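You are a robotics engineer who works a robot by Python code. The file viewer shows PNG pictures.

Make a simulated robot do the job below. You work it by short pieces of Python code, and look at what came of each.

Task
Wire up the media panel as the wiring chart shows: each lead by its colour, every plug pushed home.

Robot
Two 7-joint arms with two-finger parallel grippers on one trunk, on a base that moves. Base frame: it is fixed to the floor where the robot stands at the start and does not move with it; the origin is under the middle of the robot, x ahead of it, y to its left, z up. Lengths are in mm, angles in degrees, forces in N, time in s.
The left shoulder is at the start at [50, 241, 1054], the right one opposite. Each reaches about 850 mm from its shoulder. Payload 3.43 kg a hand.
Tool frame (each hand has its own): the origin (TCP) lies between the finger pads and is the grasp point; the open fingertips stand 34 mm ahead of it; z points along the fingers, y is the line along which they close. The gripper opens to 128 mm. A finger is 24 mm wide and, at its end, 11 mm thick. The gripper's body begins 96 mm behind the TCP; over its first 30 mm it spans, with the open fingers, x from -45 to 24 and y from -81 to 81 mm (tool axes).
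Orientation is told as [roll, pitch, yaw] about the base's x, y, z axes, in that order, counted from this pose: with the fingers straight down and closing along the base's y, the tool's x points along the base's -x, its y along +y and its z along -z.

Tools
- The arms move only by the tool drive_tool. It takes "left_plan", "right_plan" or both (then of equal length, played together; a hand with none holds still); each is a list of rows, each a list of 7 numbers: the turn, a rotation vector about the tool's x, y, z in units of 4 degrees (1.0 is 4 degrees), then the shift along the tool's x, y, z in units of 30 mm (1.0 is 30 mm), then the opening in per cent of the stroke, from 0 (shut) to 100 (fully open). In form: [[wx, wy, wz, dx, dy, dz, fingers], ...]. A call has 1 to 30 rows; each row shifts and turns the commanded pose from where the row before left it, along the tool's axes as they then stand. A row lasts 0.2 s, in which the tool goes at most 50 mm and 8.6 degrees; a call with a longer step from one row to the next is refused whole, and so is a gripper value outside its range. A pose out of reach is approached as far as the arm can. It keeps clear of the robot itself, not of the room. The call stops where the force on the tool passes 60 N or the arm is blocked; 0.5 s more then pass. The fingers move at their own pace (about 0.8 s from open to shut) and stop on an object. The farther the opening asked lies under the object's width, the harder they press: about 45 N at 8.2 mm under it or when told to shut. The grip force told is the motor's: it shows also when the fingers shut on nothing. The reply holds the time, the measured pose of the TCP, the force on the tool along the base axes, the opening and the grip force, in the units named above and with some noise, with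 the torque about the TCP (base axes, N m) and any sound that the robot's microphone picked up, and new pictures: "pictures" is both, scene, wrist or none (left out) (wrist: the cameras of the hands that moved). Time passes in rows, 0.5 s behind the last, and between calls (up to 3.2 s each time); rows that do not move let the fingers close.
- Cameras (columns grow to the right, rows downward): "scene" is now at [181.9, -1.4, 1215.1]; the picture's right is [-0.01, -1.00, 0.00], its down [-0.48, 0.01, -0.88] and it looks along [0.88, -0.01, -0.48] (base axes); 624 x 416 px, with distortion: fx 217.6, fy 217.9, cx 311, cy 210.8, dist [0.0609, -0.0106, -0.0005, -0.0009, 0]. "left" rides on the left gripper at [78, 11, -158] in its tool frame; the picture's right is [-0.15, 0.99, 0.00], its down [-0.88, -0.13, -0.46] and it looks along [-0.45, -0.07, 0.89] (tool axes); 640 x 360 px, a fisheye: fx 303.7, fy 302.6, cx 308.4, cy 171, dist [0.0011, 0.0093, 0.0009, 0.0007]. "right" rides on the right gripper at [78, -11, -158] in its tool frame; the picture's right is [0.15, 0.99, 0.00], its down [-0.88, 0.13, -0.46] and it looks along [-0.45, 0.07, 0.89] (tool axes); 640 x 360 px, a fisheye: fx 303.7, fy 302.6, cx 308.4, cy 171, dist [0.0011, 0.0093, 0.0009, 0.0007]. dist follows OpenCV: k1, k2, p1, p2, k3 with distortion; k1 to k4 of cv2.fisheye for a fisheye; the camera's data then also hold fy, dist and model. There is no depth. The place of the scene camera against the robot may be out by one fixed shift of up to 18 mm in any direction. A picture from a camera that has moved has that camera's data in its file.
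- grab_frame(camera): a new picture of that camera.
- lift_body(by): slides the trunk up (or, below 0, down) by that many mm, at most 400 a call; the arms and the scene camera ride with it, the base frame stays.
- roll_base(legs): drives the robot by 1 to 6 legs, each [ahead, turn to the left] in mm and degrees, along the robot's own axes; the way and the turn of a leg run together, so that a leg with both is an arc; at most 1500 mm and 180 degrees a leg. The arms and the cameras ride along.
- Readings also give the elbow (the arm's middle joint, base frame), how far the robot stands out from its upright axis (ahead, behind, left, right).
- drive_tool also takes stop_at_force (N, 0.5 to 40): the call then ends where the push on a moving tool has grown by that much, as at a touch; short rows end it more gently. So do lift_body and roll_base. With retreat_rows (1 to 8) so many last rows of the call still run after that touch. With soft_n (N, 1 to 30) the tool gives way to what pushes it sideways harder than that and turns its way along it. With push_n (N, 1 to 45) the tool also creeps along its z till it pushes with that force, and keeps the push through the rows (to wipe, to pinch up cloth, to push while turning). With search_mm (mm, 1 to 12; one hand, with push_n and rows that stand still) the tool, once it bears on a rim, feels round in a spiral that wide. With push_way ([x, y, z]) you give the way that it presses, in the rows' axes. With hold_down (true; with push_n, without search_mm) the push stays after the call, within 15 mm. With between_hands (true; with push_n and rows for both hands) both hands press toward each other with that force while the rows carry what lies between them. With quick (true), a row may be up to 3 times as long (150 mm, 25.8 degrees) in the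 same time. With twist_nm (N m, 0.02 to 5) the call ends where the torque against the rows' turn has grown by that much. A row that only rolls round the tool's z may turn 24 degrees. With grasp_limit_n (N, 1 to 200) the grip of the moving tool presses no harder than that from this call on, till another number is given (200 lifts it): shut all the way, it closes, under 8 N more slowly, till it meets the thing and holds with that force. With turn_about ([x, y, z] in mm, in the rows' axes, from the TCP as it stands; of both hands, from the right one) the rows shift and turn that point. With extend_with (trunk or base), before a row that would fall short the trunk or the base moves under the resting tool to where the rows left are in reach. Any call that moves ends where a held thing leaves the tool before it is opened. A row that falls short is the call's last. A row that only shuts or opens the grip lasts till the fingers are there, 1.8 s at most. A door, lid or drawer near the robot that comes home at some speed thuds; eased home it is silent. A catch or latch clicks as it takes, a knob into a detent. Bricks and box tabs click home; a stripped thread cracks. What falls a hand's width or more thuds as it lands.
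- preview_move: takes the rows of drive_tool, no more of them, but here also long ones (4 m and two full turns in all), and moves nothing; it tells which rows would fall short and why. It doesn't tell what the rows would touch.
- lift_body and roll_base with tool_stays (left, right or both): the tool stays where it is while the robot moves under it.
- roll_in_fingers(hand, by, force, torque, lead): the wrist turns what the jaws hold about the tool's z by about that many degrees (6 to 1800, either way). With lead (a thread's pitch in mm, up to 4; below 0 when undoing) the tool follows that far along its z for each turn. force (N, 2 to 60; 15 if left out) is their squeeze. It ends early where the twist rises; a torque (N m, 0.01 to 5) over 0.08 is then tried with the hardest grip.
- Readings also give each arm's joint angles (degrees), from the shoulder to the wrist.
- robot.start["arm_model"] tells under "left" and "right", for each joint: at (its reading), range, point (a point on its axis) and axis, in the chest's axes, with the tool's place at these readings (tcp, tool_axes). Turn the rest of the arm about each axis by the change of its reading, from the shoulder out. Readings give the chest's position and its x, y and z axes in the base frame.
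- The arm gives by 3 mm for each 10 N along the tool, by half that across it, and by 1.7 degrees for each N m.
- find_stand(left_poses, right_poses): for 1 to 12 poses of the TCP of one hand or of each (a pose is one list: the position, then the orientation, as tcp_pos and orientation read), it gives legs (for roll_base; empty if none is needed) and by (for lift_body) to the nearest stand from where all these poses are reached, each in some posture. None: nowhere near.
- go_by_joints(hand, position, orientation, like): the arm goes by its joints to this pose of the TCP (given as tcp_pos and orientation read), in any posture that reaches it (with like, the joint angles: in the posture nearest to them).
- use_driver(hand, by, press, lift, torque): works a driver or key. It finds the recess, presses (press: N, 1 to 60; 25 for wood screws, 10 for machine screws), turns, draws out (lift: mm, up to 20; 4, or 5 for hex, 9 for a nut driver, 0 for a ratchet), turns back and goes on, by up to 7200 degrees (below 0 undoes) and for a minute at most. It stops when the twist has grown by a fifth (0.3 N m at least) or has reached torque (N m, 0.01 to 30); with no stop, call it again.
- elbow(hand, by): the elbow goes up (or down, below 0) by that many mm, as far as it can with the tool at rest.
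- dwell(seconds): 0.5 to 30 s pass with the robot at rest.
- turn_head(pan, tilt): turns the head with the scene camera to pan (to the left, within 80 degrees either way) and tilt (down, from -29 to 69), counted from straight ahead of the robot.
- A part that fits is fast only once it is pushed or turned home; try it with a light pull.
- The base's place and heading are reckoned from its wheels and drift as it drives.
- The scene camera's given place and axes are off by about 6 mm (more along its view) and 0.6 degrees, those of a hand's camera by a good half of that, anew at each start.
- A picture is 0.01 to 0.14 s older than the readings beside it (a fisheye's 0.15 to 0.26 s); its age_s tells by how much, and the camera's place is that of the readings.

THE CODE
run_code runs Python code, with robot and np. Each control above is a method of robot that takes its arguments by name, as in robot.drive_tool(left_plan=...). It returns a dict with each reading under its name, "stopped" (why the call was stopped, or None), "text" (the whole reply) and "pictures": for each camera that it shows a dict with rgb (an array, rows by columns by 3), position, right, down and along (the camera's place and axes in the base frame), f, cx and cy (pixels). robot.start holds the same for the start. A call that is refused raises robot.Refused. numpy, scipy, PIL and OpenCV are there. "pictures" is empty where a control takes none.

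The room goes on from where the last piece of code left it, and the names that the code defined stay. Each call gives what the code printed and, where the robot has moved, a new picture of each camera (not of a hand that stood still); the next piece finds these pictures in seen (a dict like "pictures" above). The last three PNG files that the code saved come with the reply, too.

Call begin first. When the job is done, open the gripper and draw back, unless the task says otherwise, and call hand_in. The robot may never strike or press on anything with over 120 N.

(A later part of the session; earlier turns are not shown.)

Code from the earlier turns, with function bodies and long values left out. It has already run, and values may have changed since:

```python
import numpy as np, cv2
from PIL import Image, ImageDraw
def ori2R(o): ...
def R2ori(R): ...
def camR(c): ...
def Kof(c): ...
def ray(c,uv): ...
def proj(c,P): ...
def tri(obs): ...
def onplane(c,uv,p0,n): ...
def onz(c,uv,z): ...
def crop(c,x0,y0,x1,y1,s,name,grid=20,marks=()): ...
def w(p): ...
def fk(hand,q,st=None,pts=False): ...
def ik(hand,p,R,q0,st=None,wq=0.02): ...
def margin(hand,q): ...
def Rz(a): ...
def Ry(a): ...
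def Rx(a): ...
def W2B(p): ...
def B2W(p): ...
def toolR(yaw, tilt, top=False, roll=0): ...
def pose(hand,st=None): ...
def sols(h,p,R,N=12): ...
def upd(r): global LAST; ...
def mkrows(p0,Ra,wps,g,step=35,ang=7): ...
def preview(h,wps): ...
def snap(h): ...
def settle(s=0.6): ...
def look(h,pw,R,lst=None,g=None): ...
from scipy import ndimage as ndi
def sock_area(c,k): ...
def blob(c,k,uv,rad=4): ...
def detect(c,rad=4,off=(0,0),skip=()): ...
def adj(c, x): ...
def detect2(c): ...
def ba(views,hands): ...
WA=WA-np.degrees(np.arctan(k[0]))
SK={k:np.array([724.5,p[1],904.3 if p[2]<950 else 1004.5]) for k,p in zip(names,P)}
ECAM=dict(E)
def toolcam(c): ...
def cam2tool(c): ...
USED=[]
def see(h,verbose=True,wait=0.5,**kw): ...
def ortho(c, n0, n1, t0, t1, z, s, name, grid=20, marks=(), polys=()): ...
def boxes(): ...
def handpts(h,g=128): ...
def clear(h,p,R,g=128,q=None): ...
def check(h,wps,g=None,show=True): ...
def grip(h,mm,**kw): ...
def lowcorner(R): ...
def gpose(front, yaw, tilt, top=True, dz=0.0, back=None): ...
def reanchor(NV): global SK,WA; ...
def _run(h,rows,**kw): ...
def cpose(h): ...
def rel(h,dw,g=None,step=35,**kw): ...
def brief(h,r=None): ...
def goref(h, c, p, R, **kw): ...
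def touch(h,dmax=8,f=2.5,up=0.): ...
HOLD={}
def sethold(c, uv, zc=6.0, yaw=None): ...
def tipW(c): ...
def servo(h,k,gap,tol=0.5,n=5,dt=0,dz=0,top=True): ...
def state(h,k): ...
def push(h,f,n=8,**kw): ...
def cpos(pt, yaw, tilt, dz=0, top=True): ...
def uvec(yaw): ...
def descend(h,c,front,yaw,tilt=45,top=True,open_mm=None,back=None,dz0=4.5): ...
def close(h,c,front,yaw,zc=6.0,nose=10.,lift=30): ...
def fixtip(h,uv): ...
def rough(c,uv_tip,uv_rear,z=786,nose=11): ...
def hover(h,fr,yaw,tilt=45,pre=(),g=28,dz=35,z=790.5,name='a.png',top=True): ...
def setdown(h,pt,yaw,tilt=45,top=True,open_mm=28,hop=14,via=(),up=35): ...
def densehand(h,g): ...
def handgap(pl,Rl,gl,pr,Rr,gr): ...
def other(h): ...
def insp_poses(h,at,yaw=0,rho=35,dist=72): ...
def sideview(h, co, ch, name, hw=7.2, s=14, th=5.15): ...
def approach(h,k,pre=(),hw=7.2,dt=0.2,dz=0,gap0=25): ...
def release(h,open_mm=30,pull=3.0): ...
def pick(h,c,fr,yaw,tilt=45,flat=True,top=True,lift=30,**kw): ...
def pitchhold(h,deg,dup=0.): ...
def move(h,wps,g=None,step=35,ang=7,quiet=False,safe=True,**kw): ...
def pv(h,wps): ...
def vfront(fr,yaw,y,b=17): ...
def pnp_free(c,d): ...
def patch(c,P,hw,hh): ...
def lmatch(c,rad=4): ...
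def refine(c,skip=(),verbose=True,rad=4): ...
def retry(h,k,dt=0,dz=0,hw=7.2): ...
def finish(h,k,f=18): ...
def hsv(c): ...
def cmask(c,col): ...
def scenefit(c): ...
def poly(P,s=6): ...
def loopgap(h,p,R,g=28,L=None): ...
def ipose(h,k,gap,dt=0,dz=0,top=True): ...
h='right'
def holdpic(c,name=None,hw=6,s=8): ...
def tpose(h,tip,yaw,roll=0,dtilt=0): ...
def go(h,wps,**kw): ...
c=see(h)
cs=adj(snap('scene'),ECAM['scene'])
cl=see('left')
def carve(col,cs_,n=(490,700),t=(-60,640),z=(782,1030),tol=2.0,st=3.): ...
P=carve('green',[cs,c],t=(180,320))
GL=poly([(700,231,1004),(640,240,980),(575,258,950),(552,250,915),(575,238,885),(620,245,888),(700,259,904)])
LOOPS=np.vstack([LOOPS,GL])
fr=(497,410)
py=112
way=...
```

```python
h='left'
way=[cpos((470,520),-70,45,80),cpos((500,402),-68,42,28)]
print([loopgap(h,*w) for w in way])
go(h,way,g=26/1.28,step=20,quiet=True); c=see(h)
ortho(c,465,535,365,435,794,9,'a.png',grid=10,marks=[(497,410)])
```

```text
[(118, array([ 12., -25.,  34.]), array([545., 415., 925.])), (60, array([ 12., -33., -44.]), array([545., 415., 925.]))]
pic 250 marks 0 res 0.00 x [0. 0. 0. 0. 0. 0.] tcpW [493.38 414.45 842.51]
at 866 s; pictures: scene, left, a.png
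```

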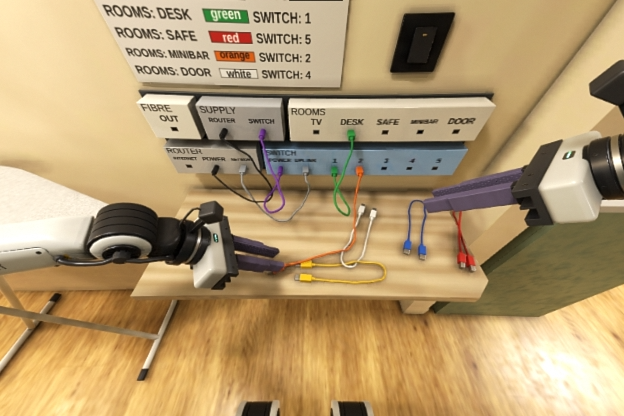

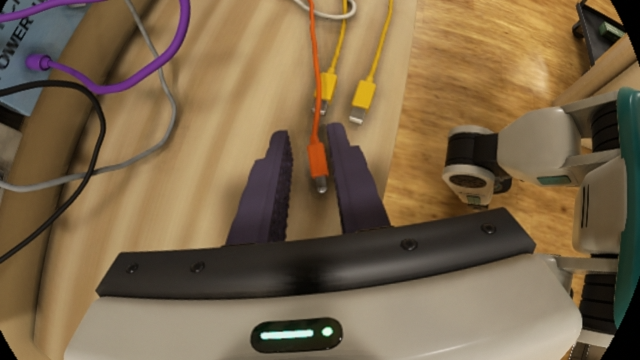

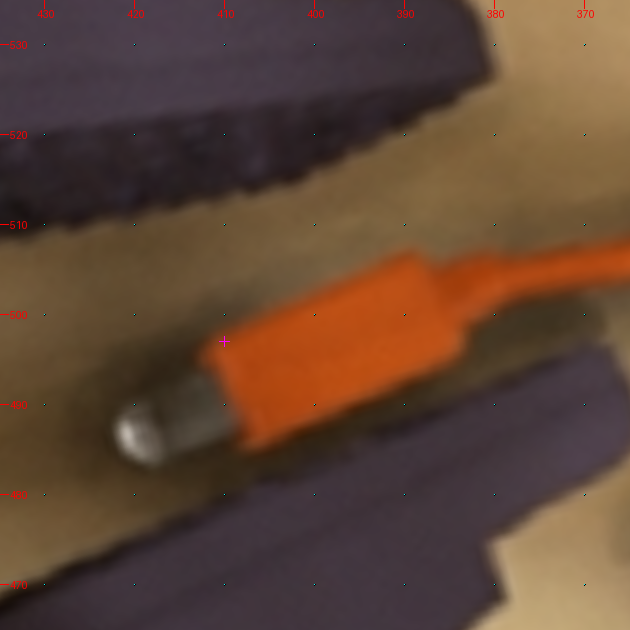

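```python
for f_ in ((458,425),(458,440)):
  for yaw in (98,104):
    for tilt in (48,52):
        p,R=gpose(vfront(f_,122,yaw),yaw,tilt,True,0)
        print(f_,yaw,tilt,loopgap('right',p,R),loopgap('right',p+[0,0,22],R)[0])
move(h,[cpos((494,402.5),-68,42,12)],step=8,quiet=True); move(h,[cpos((494,402.5),-68,42,5)],step=8,quiet=True); touch(h,dmax=9); grip(h,0); brief(h)
rel(h,(0,0,22),step=5)
setdown(h,(459,428),-85,42,hop=12,open_mm=24,up=30,via=[cpos((462,432),-80,42,25)])
c=see(h); ortho(c,430,500,390,460,794,9,'a.png',grid=10)
```

```text
(458, 425) 98 48 (22, array([   0.,    0., -181.]), array([552., 250., 915.])) 17
(458, 425) 98 52 (18, array([   0.,    0., -181.]), array([552., 250., 915.])) 17
(458, 425) 104 48 (7, array([   0.,    0., -181.]), array([552., 250., 915.])) 18
(458, 425) 104 52 (1, array([   0.,    0., -181.]), array([552., 250., 915.])) 9
(458, 440) 98 48 (25, array([   0.,    0., -181.]), array([552., 250., 915.])) 29
(458, 440) 98 52 (20, array([   0.,    0., -181.]), array([552., 250., 915.])) 25
(458, 440) 104 48 (9, array([   0.,    0., -236.]), array([564., 254., 932.])) 22
(458, 440) 104 52 (3, array([   0.,    0., -236.]), array([558., 252., 924.])) 12
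touch True corner [494.01 402.66 779.18] F [-0.26 -0.19  0.4 ]
left W[488.8 415.7 812.4] F[0.5 0.4 0.3] w11.7 g44.5 q[  69   59  -95  126 -115   36    3] elb[ 314.  831. 1054.]
touch True corner [461.33 428.74 779.96] F [ 0.59 -0.55  0.  ]
pic 251 marks 0 res 0.00 x [0. 0. 0. 0. 0. 0.] tcpW [459.48 443.36 842.91]
at 879 s; pictures: scene, left, a.png
```

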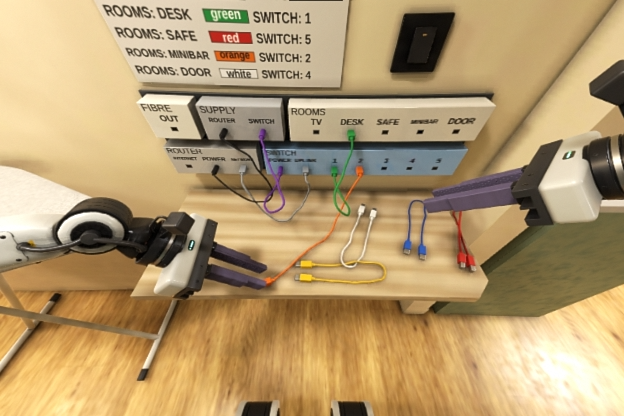

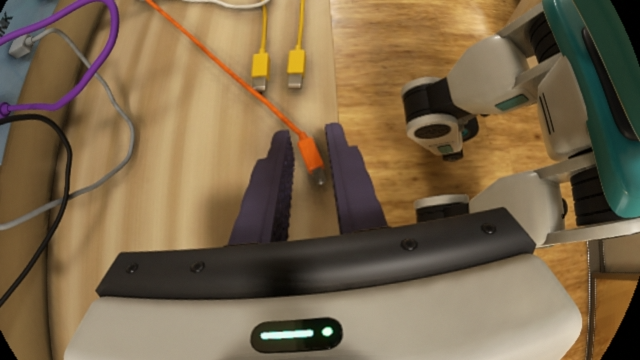

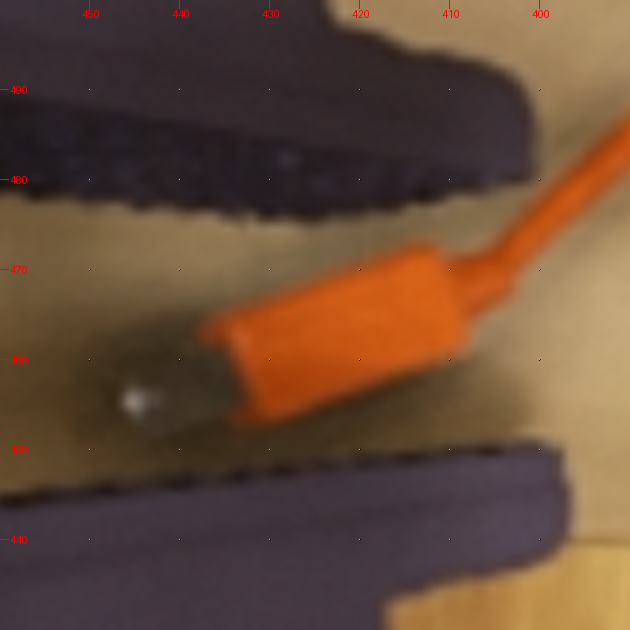

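```python
go('left',[cpos((460,500),-80,45,70),(W2B((450,650,930)),toolR(-65,55,True))],step=20,quiet=True)
h='right'; fr=(459,432); py=111; vf=vfront(fr,py,100,b=13)
way=[cpos((470,200),70,45,130),cpos((440,330),88,48,60),gpose(vf,100,50,True,23)]
print([loopgap(h,*w)[0] for w in way]); grip(h,28)
go(h,way,step=20,quiet=True); brief(h); c=see(h); m=np.array(fr)-10*uvec(py)[:2]
ortho(c,m[0]-35,m[0]+35,m[1]-35,m[1]+35,794.3,9,'a.png',grid=10,marks=[fr])
```

```text
[69, 41, 23]
right W[467.9 396.7 836.2] F[0.6 0.4 0.1] w27.6 g0.1 q[ 61  33 -81 107 -86  48 -40] elb[389. -63. 995.]
pic 252 marks 1 res 0.01 x [-0.24 -0.25  0.16  0.01 -0.03 -0.04] tcpW [467.96 395.65 836.2 ]
at 887 s; pictures: scene, right, left, a.png
```

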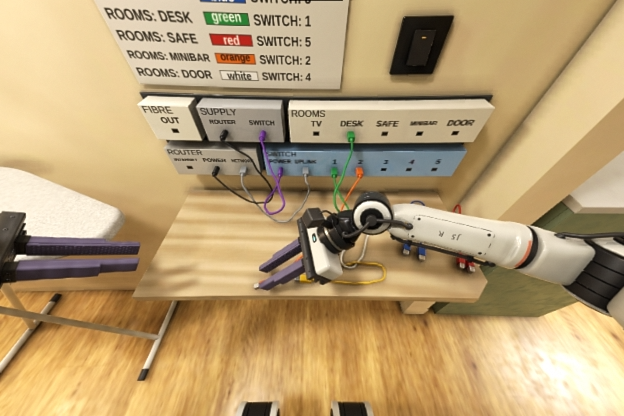

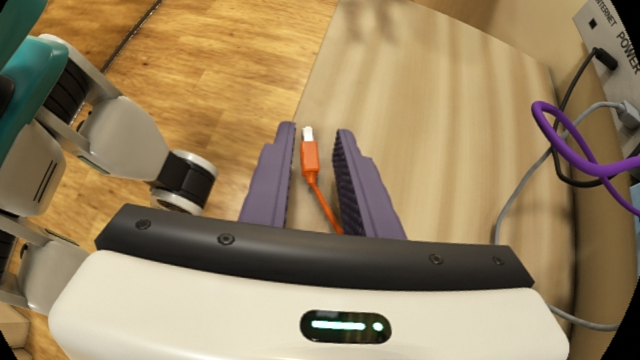

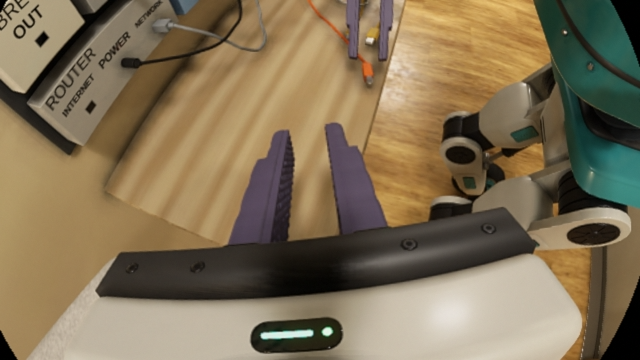

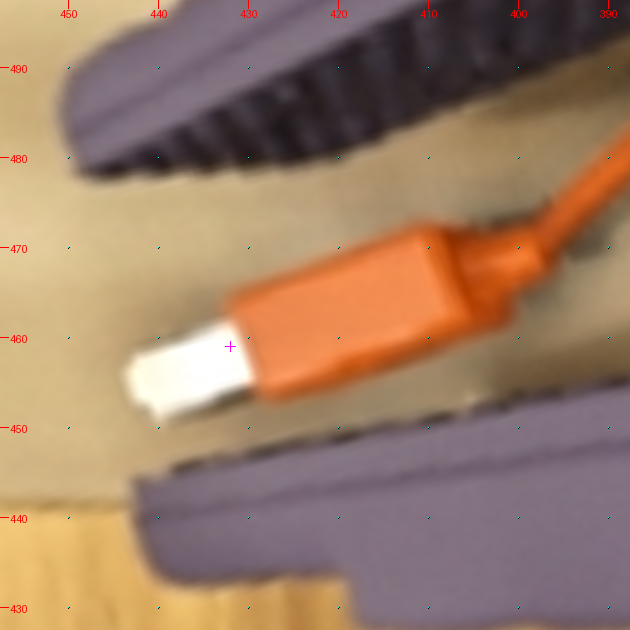

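```python
fr=(459.0,430.3); py=110.5; vf=vfront(fr,py,102,b=15)
c=descend(h,c,vf,102,50)
m=np.array(fr)-10*uvec(py)[:2]
I1=ortho(c,m[0]-32,m[0]+32,m[1]-32,m[1]+32,794.3,7.5,None,grid=10,marks=[fr,vf])
c2=close(h,c,vf,102,zc=7.25,nose=12,lift=15); HOLD[h]['roll']=90
I2=holdpic(c2,s=6).crop((0,0,480,480))
Image.fromarray(np.hstack([I1,I2])).save('a.png')
```

```text
touch True corner [463.63 412.85 780.58] F [ 0.08 -0.6   0.  ]
corner [463.91 413.44 779.79] front ahead 17.7 left -0.9 1
right W[467.6 394.6 811.5] F[-0.1 -0.3 -0.1] w11.6 g45.3 q[ 58  32 -81 103 -84  48 -46] elb[386. -55. 983.]
width 11.6 F [-0.66  0.11 -0.2 ]
at 894 s; pictures: scene, right, a.png
```

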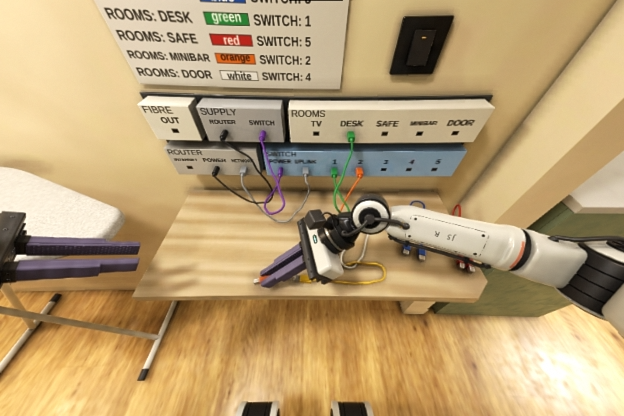

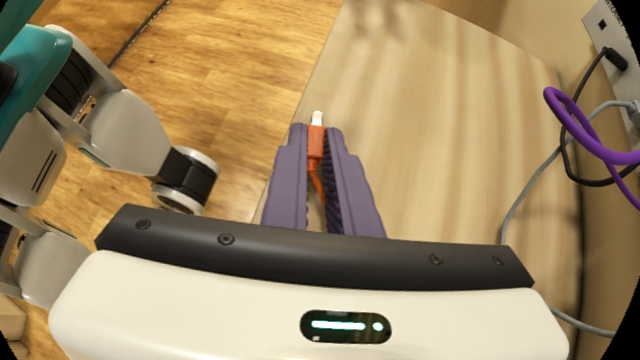

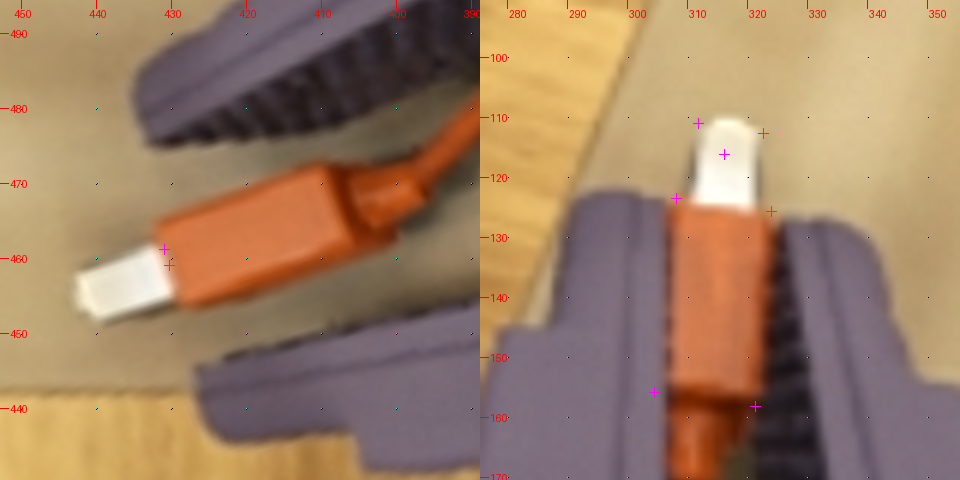

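```python
way=[tpose(h,(452,410,850),92),tpose(h,(455,310,885),85),tpose(h,(485,185,930),60),tpose(h,(560,105,985),22,25),tpose(h,(630,82,1004),0,65),ipose(h,'minibar',45)]
print(pv(h,way+[ipose(h,'minibar',-12)])); print([loopgap(h,*w,g=12)[0] for w in way])
for i in range(1,len(way)+1): check(h,way[:i])
check(h,way+[ipose(h,'minibar',-12)])
```

```text
every row is in reach
[17, 77, 108, 157, 154, 155]
check [(38.9, ('shelf', 'finger')), (96.9, ('shelf', 'body')), (140.9, ('shelf', 'wrist')), (164.9, ('shelf', 'arm'))] ikerr 0.0 margin 24 q [ 62.  43. -79. 120. -93.  46. -24.]
check [(38.9, ('shelf', 'finger')), (96.9, ('shelf', 'body')), (140.9, ('shelf', 'wrist')), (164.9, ('shelf', 'arm'))] ikerr 0.0 margin 14 q [ 62.  64. -73. 130. -82.  46. -30.]
check [(38.9, ('shelf', 'finger')), (96.9, ('shelf', 'body')), (140.9, ('shelf', 'wrist')), (164.9, ('shelf', 'arm'))] ikerr 0.0 margin 4 q [ 63.  93. -69. 140. -77.  37. -22.]
check [(38.9, ('shelf', 'finger')), (96.9, ('shelf', 'body')), (140.9, ('shelf', 'wrist')), (164.9, ('shelf', 'arm'))] ikerr 0.0 margin 4 q [ 66.  99. -63. 136. -80.  35.  25.]
check [(38.9, ('shelf', 'finger')), (96.9, ('shelf', 'body')), (108.8, ('panel', 'finger')), (119.8, ('stub', 'cam'))] ikerr 0.0 margin 4 q [ 65.  96. -76. 127. -56.   7.  30.]
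check [(38.9, ('shelf', 'finger')), (59.1, ('panel', 'finger')), (61.9, ('stub', 'cam')), (96.9, ('shelf', 'body'))] ikerr 0.2 margin 4 q [ 62.  85. -84. 112.  47.  22. -59.]
check [(2.1, ('panel', 'finger')), (18.1, ('stub', 'cam')), (38.9, ('shelf', 'finger')), (42.6, ('wall', 'finger'))] ikerr 0.2 margin 4 q [ 68.  76. -86. 100.  38.  22. -49.]
at 894 s; pictures: scene
```

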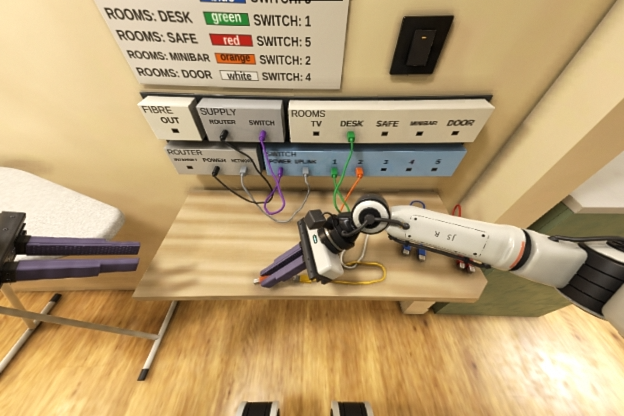

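```python
go(h,way,step=15,ang=4); c=see(h); print(tipW(c))
r=upd(robot.turn_head(pan=-45,tilt=35)); c2=snap('scene')
pts=[W2B((635,-160,z)) for z in (800,900,1000,1100,1200)]+[W2B((765,-160,z)) for z in (800,900,1000,1100,1200)]
crop(c2,100,40,560,380,3,'a.png',grid=0,marks=proj(adj(c2,ECAM['scene']),pts))
```

```text
right W[ 630.    53.5 1002.3] F[ 0.1 -0.3  0.7] w11.6 g44.4 q[  87   84 -111  111   54   25  -66] elb[ 201. -216. 1124.]
   err 3.3 mm 0.1 deg
pic 256 marks 8 res 0.34 x [ 0.43 -0.59 -0.33 -0.09  0.06 -0.02] tcpW [ 630.9    51.61 1001.82]
(array([ 678.91,   75.45, 1001.99]), array([ 1.,  0., -0.]))
at 907 s; pictures: scene, right, a.png
```

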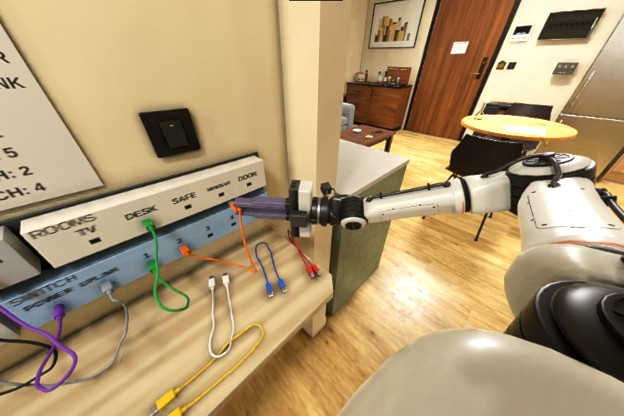

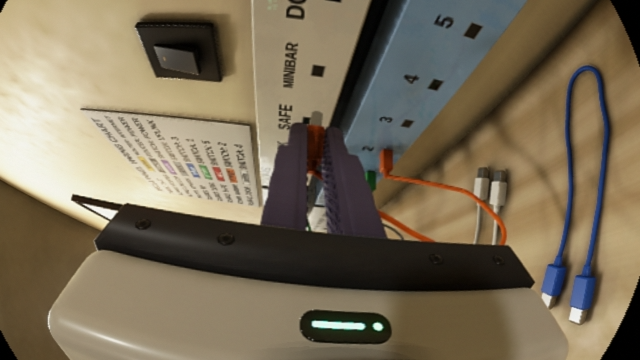

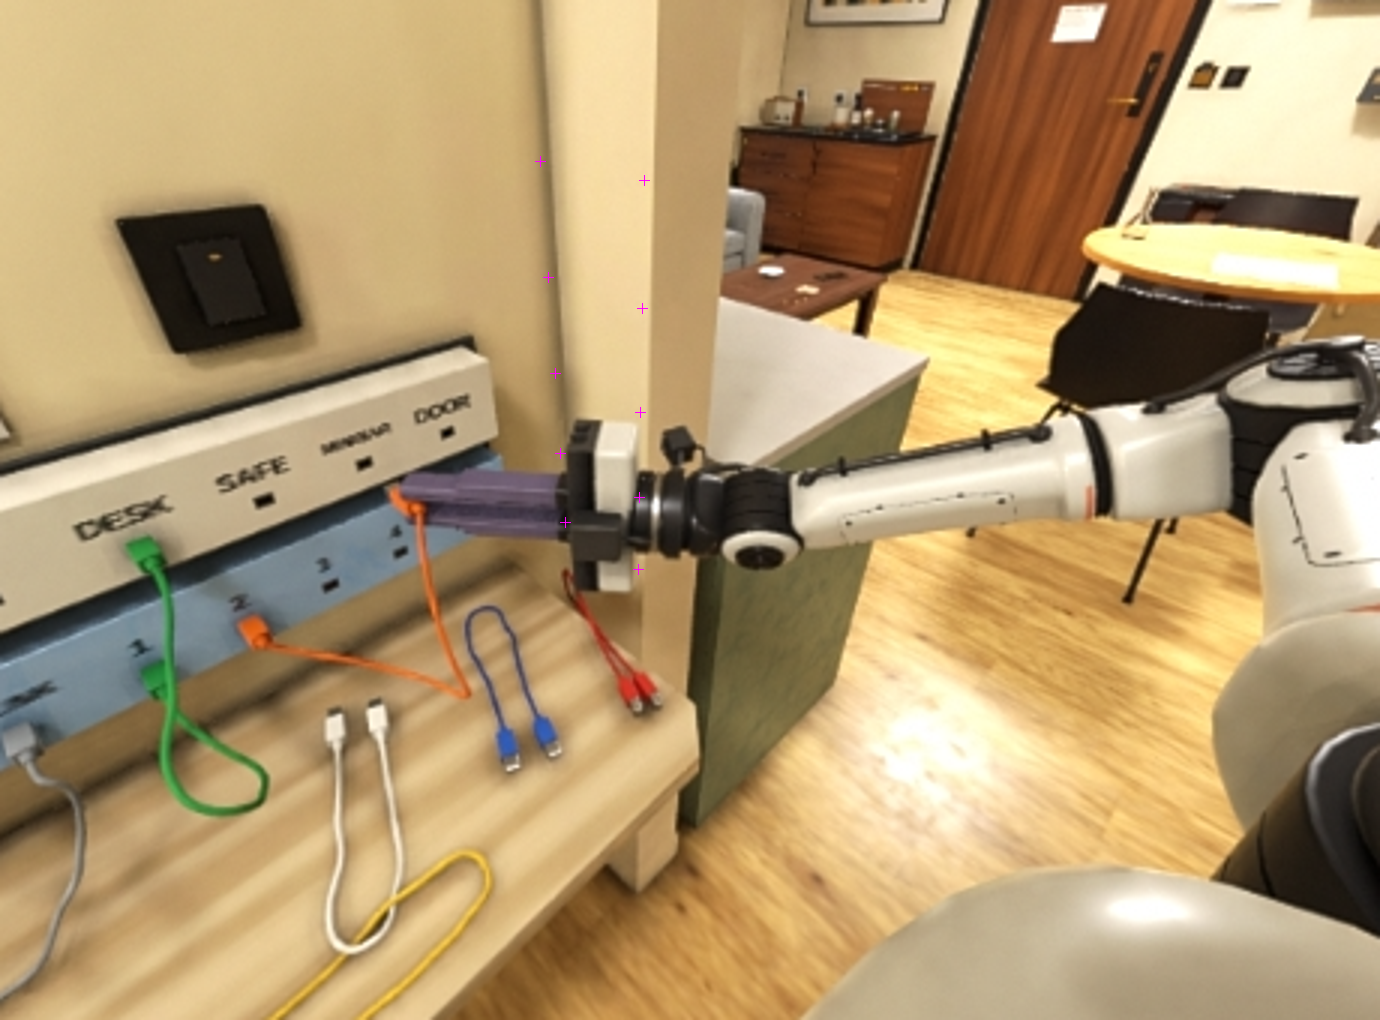

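```python
d=approach(h,'minibar',hw=5.6); print(d)
```

```text
check [(39.1, ('panel', 'finger')), (44.5, ('stub', 'cam')), (79.6, ('wall', 'finger')), (90.2, ('sw', 'finger'))] ikerr 0.0 margin 36 q [  87.   81. -111.  107.   53.   25.  -64.]
servo 9 err [22.59  0.59 -0.54] yaw 0.0 pitch -0.1 roll -57.3
servo 7 err [-0.6   1.77  1.57] yaw -0.0 pitch 0.2 roll -57.3
servo 7 err [-0.53 -0.21 -0.15] yaw 0.0 pitch 0.2 roll -57.3
right W[ 677.1   53.2 1004.5] F[-1.4 -3.6 -0.2] w11.6 g44.7 q[  86   76 -109  102   54   26  -62] elb[ 240. -205. 1117.] | stopped in row 8 (right hand): the force on the tool changed by as much as was asked; the commanded pose now lies on the row's line, as far along as the tool got
nose - socket [ 1.25 -0.26 -0.09] 7 F [-1.22 -4.79  1.3 ]
[ 1.25 -0.26 -0.09]
at 914 s; pictures: scene, right, a.png
```

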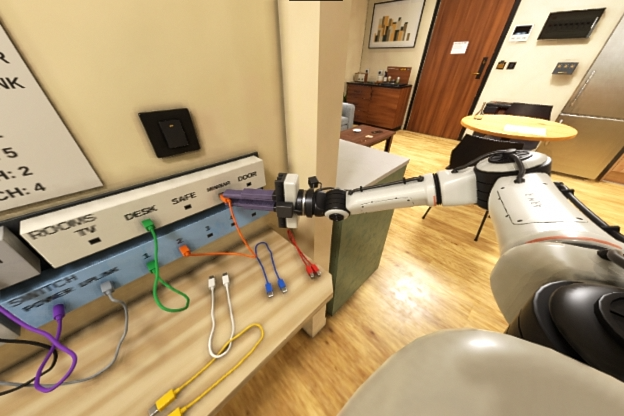

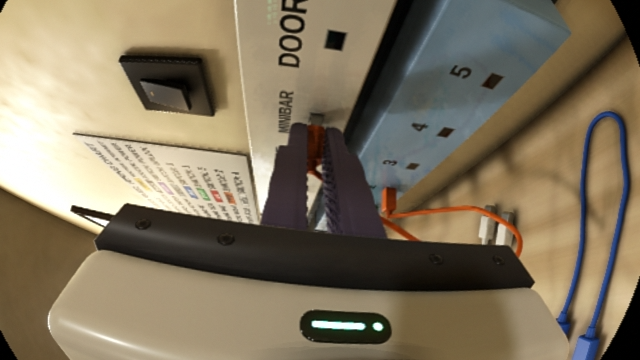

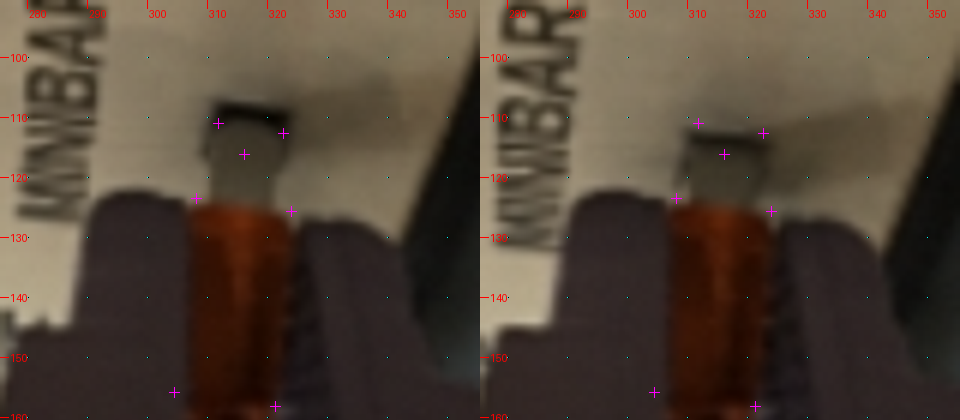

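```python
rel(h,(0,-1.0,0.1)); brief(h)
r=rel(h,(9,0,0),step=0.75,stop_at_force=6); brief(h)
c=state(h,'minibar'); holdpic(c,'a.png',s=6)
```

```text
right W[ 677.2   53.2 1004.5] F[-0.7 -2.8  0.3] w11.6 g44.5 q[  86   77 -109  102   54   26  -62] elb[ 240. -205. 1117.]
right W[ 681.2   52.2 1004.7] F[-3.  -1.2 -0.3] w11.6 g44.7 q[  86   76 -109  101   53   26  -61] elb[ 242. -207. 1119.] | stopped in row 13 (right hand): the force on the tool changed by as much as was asked; the commanded pose now lies on the row's line, as far along as the tool got
nose - socket [ 5.67 -0.14 -0.11] 7 F [-0.14 -2.56 -0.6 ]
at 918 s; pictures: scene, right, a.png
```

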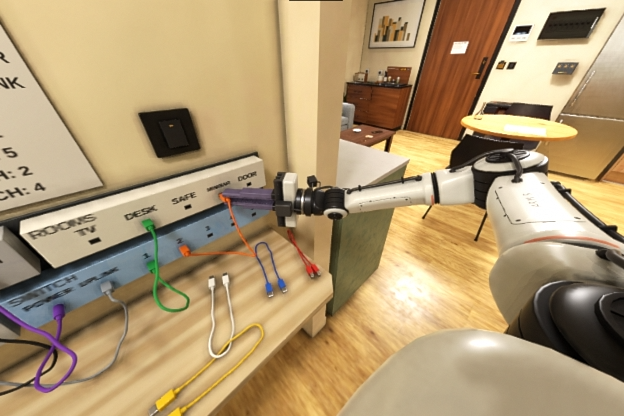

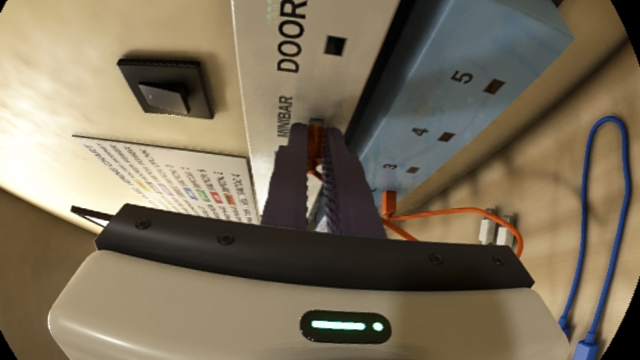

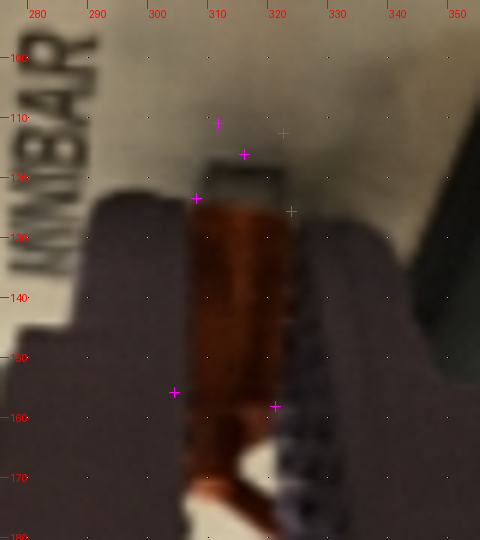

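```python
r=push(h,18,n=10); c=state(h,'minibar'); d=tipW(c)[0]-SK['minibar']; holdpic(c,'a.png',s=6)
if 'snap' in r['text'] and d[0]>9:
    release(h,open_mm=24); USED.append('minibar')
    c=see(h,verbose=False)
```

```text
right W[ 687.8   52.  1004.5] F[-16.6  -5.1  -1.5] w11.6 g45.1 q[  86   74 -109   99   51   26  -59] elb[ 248. -202. 1118.] | heard: snap
nose - socket [11.27 -0.1  -0.04] 8 F [-16.82  -5.18  -2.  ]
pull [ 5.31 -1.89 -1.3 ] moved [-1.11 -0.14  0.9 ] []
re-push [-10.21  -5.2   -0.3 ]
right W[ 687.1   52.3 1005.6] F[ 0.8 -0.4 -0.7] w23.7 g0.1 q[  85   75 -108  100   52   26  -60] elb[ 250. -202. 1117.]
at 926 s; pictures: scene, right, a.png
```

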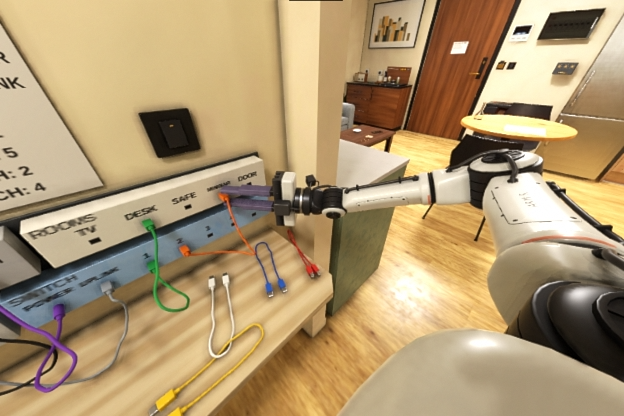

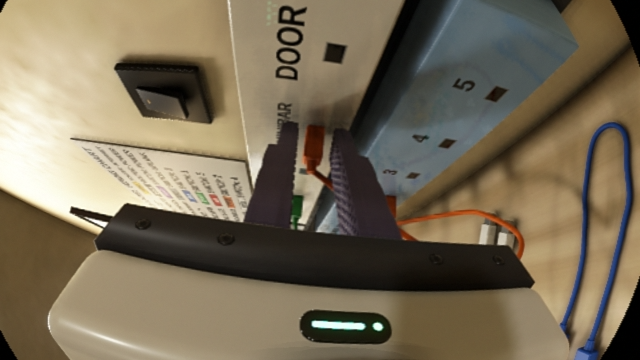

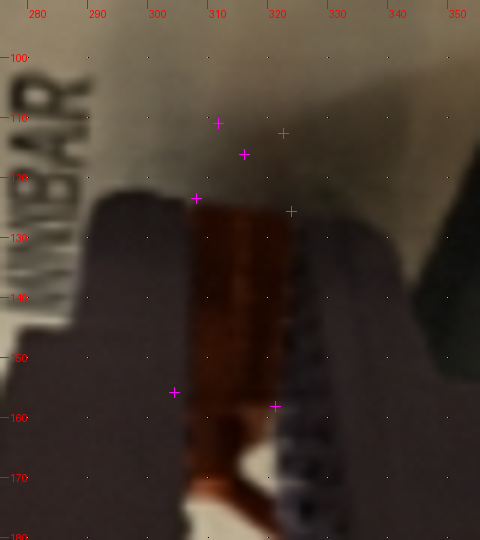

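```python
check(h,[(pose(h)[0]+W2B((-22,-30,0)),pose(h)[1])])
r=rel(h,(-22,-30,0),step=4,stop_at_force=3); brief(h)
c=see(h,verbose=False); uv=proj(c,W2B(SK['minibar'])); crop(c,uv[0]-45,uv[1]-30,uv[0]+45,uv[1]+50,5,'a.png',grid=0,marks=proj(c,[W2B(SK['minibar']+[-a,-7.25,b*5.6]) for a in (0,25.5) for b in (-1,1)]))
if not r['stopped']:
    r=rel(h,(-45,-15,15),step=12)
    way=[(W2B((580,20,1040)),toolR(0,45,True,roll=55)),(W2B((540,50,1040)),toolR(15,42,True,roll=25)),(W2B((510,80,1010)),toolR(40,35,True))]
    check(h,way); go(h,way,step=15,ang=5)
    r=upd(robot.turn_head(pan=0,tilt=48))
```

```text
check [(20.9, ('stub', 'cam')), (25.5, ('panel', 'finger')), (66.0, ('wall', 'finger')), (71.1, ('sw', 'finger'))] ikerr 0.0 margin 37 q [  87.   81. -110.  101.   44.   29.  -53.]
right W[ 665.8   23.9 1004.8] F[-0.1 -0.3  0.5] w23.7 g0.2 q[  86   80 -110  101   45   29  -54] elb[ 223. -211. 1117.]
check [(73.7, ('stub', 'cam')), (85.0, ('panel', 'finger')), (113.6, ('sw', 'finger')), (114.8, ('stub', 'body'))] ikerr 0.0 margin 12 q [ 82.  84. -66. 132. -85.  68.  10.]
right W[ 511.1   80.9 1009.8] F[ 0.1 -0.1  0.4] w23.7 g0.0 q[ 83  84 -66 132 -85  68  10] elb[ 203. -217. 1133.]
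   err 1.4 mm 0.3 deg
at 937 s; pictures: scene, right, a.png
```

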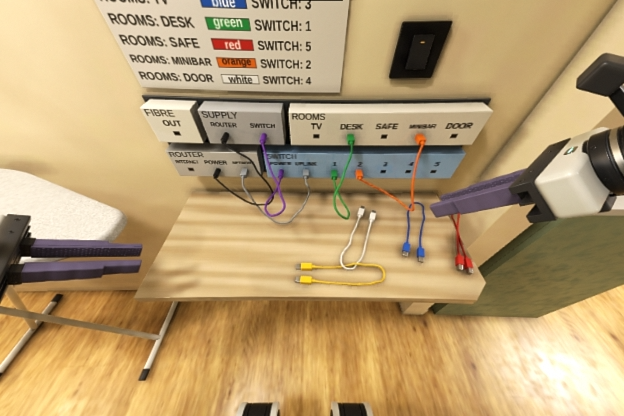

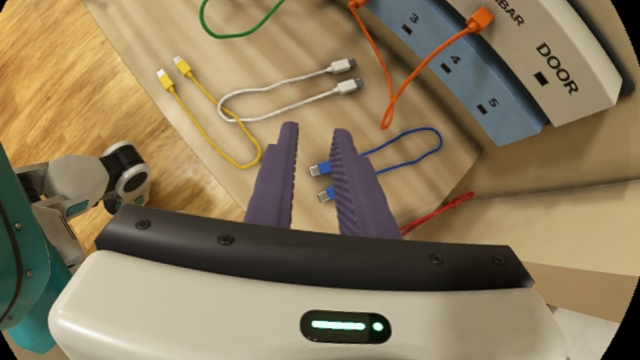

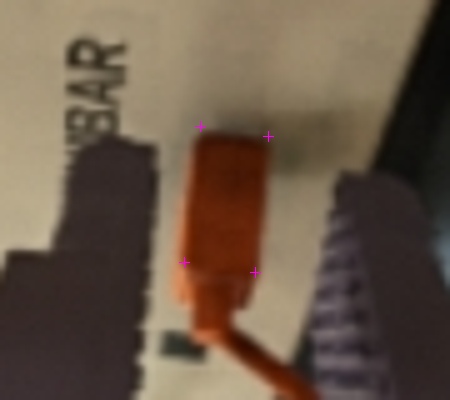

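```python
c=see(h); cs0=snap('scene'); ECAM['scene']=scenefit(cs0); cs=adj(cs0,ECAM['scene'])
P=carve('orange',[cs,c],t=(20,220))
for n in range(535,700,20):
    Q=P[(P[:,0]>=n)&(P[:,0]<n+8)]
    for m_ in (Q[:,2]>905,Q[:,2]<=905):
        if m_.any(): print(n,m_.sum(),Q[m_].min(0),Q[m_].max(0))
print(B2W(tri([(cs,(409,210)),(c,(386,127))])[0]))
ortho(c,440,720,100,380,784,4,'a.png',grid=20)
```

```text
pic 266 marks 7 res 0.24 x [ 0.92 -0.2   0.73 -0.04  0.08  0.12] tcpW [ 512.74   79.57 1009.72]
['s5', 's4', 's3', 'safe', 'tv'] [  7.59   0.04 -10.18  -0.04   0.48  -0.25] 0.16885589398026468
615 8 [619.  98. 956.] [622. 104. 968.]
635 38 [637.  77. 908.] [640.  92. 932.]
635 66 [637.  59. 842.] [640.  83. 905.]
655 36 [655.  80. 908.] [661.  83. 938.]
655 4 [655.  77. 896.] [655.  80. 905.]
675 7 [ 679.   77. 1007.] [ 682.   80. 1022.]
675 32 [676. 107. 857.] [682. 161. 896.]
695 33 [697.  71. 908.] [ 697.  197. 1022.]
695 65 [697. 104. 842.] [697. 200. 905.]
[643.38  61.67 839.62]
at 937 s; pictures: scene, a.png
```

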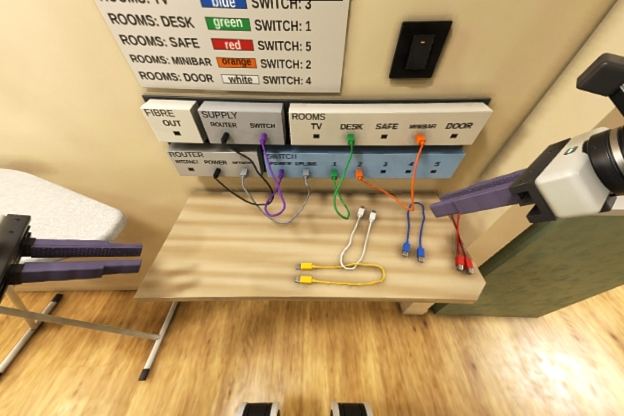

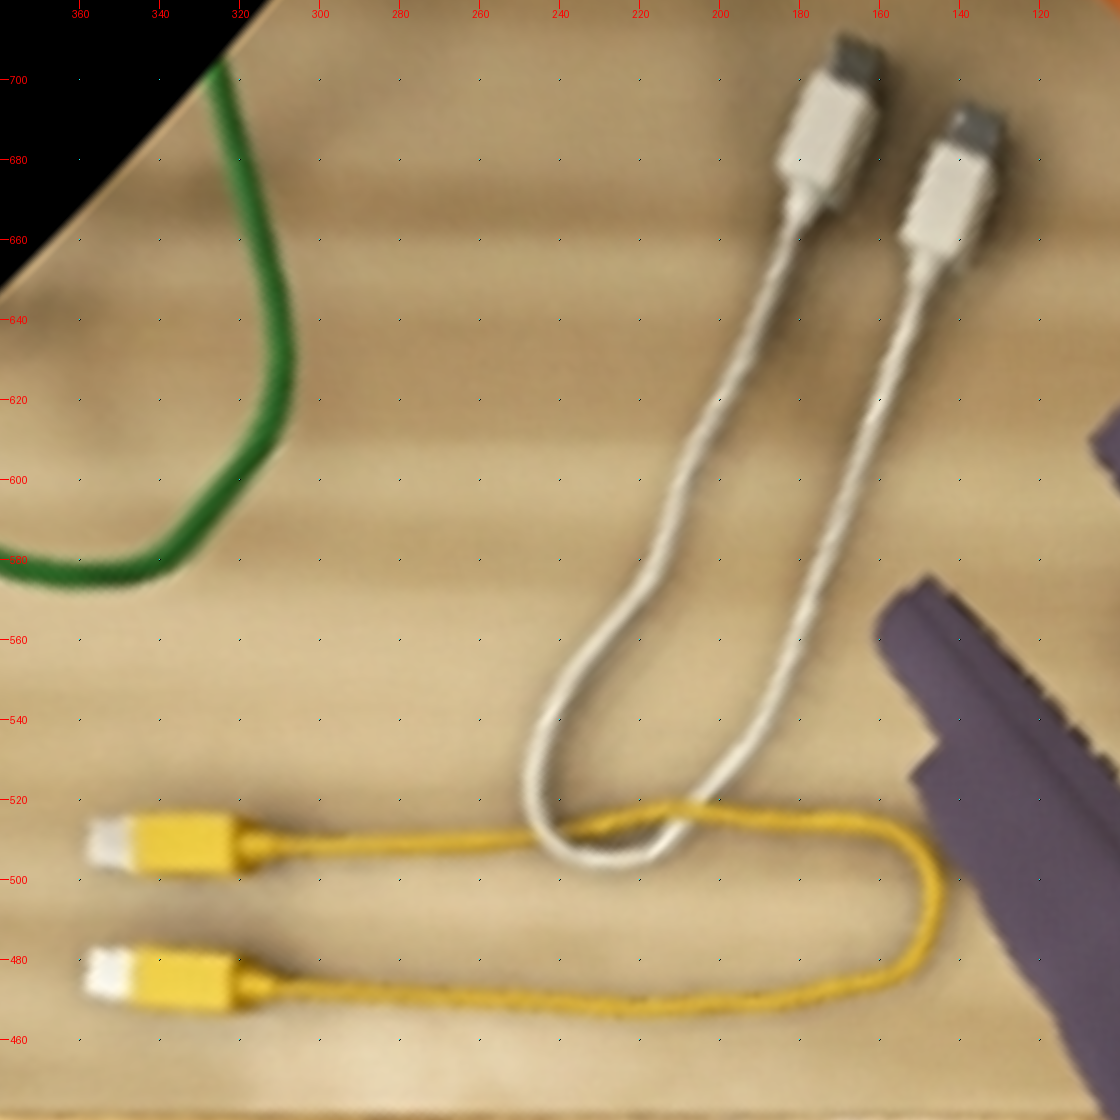

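```python
OL=poly([(700,75,1004),(675,78,995),(650,80,930),(638,65,850),(648,62,838),(680,130,870),(700,194,904)])
LOOPS=np.vstack([LOOPS,OL])
go('right',[cpos((490,20),80,45,110)],step=20,quiet=True); brief('right')
h='left'
way=[cpos((450,470),-60,45,100),cpos((490,300),-42,42,60),cpos((548,238),-35,40,22)]
print([loopgap(h,*w)[0] for w in way]); check(h,way)
grip(h,16); go(h,way,step=20,quiet=True); brief(h); c=see(h)
ortho(c,500,590,195,285,783,7,'a.png',grid=10,marks=[(548,238)])
```

```text
right W[488.8   5.4 920.2] F[ 0.7  0.5 -0.1] w23.7 g0.0 q[ 69  90 -77 105 -47  67 -78] elb[ 168. -220. 1130.]
[88, 40, 44]
check [(22.0, ('shelf', 'finger')), (89.5, ('board', 'arm')), (91.7, ('board', 'body')), (100.4, ('shelf', 'body'))] ikerr 5.8 margin 0 q [  62.   14.  -85.  112. -151.   77.   61.]
Traceback (most recent call last):
  File "code157", line 7, in <module>
    grip(h,16); go(h,way,step=20,quiet=True); brief(h); c=see(h)
                ~~^^^^^^^^^^^^^^^^^^^^^^^^^^
  File "code142", line 3, in go
    if 'every row' not in t: raise RuntimeError(t)
                             ^^^^^^^^^^^^^^^^^^^^^
RuntimeError: left hand would fall short: row 3, 4, 5 (row 3: joint 4 at its end (1 is at the shoulder); short by 10.0 mm and 1.0 degrees; another posture of the arm reaches the last pose; with extend_with the robot looks for a place from which the rows are in reach)
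at 939 s; pictures: scene, right, left
```

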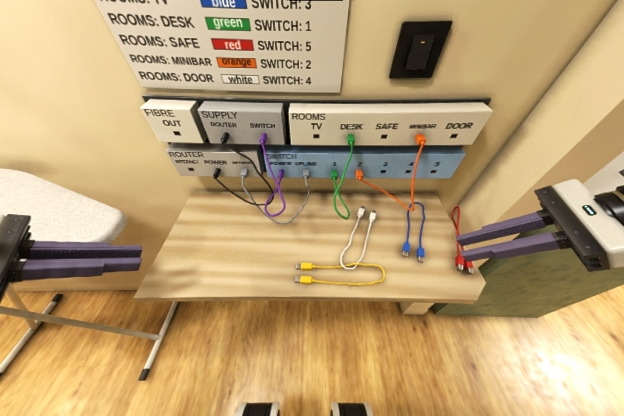

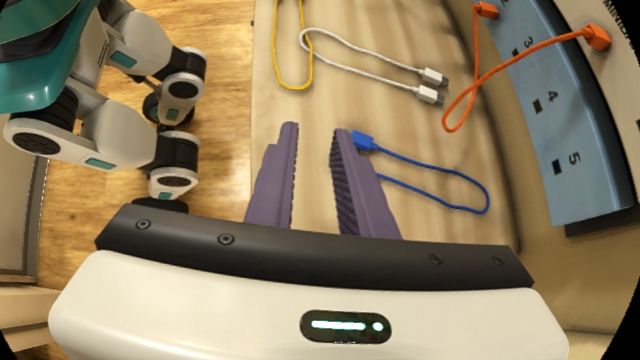

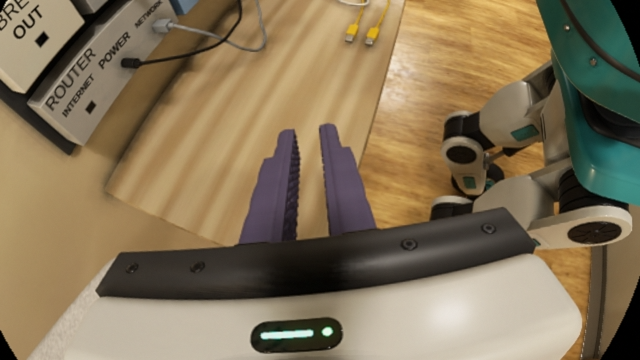

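```python
way=[cpos((460,480),-82,40,80),cpos((490,320),-65,36,50),cpos((548,238),-42,33,22)]
print([loopgap(h,*w)[0] for w in way]); check(h,way)
go(h,way,step=20,quiet=True); brief(h); c=see(h)
ortho(c,500,590,195,285,783,7,'a.png',grid=10,marks=[(548,238)])
```

```text
[91, 10, 31]
check [(22.0, ('shelf', 'finger')), (91.0, ('board', 'body')), (113.1, ('shelf', 'body')), (124.3, ('board', 'wrist'))] ikerr 0.0 margin 13 q [  71.   14.  -89.  107. -135.   71.   54.]
left W[539.3 241.8 836.9] F[-0.3 -0.6 -0.3] w15.9 g0.1 q[  70   14  -88  107 -135   72   54] elb[ 436.  626. 1031.]
pic 268 marks 0 res 0.00 x [0. 0. 0. 0. 0. 0.] tcpW [539.89 242.8  835.9 ]
at 945 s; pictures: scene, left, a.png
```

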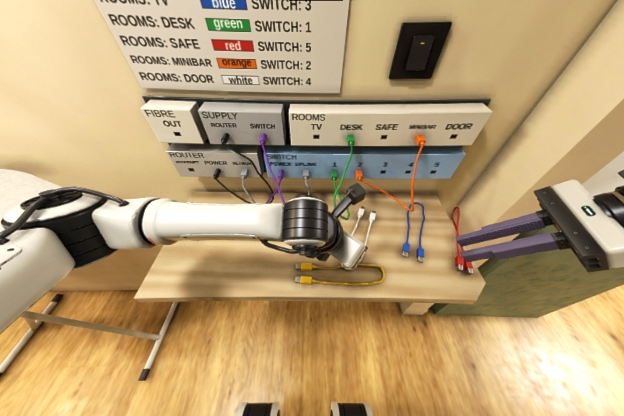

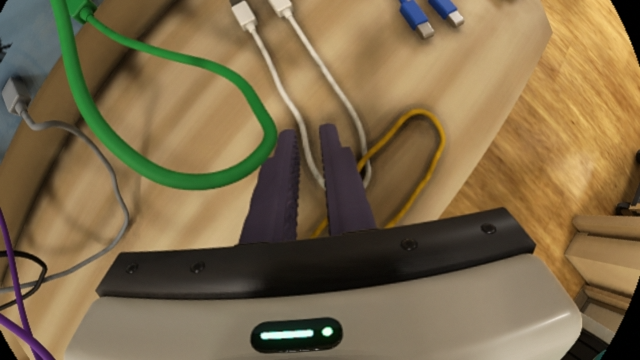

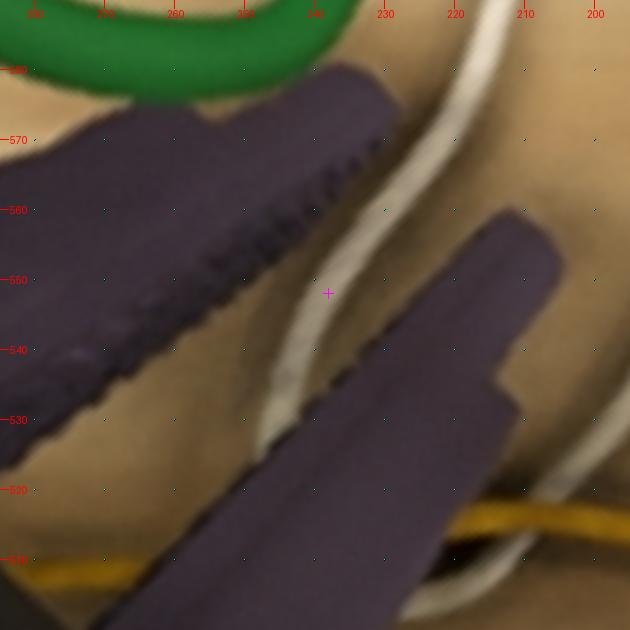

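```python
move(h,[cpos((548.5,238),-42,33,5)],step=6,quiet=True); touch(h,dmax=9); grip(h,0); brief(h)
rel(h,(0,0,20),step=5); cl=see('left',verbose=False)
h='right'; way=[cpos((500,90),88,48,50),cpos((513,166),90,48,22)]
pl,Rl=pose('left'); print([round(handgap(pl,Rl,4,*w,16)) for w in way],[loopgap(h,*w)[0] for w in way])
grip(h,16); go(h,way,step=20,quiet=True); brief(h); c=see(h)
ortho(c,460,570,125,275,784,6,'a.png',grid=10,marks=[(513,166)])
```

```text
touch True corner [549.55 237.66 779.06] F [-0.45 -0.25  0.4 ]
left W[543.2 243.3 814.1] F[-0.4  0.4 -0.5] w2.8 g45.2 q[  69   14  -89  105 -137   70   53] elb[ 433.  629. 1018.]
[114, 39] [97, 49]
right W[515.6 148.6 833.8] F[-0.1  0.5 -0.1] w15.7 g0.0 q[ 62  68 -81 104 -57  54 -74] elb[ 274. -188. 1072.]
pic 270 marks 1 res 0.04 x [-0.02  1.18  0.86 -0.08 -0.06  0.07] tcpW [517.12 148.19 834.04]
at 955 s; pictures: scene, right, left, a.png
```

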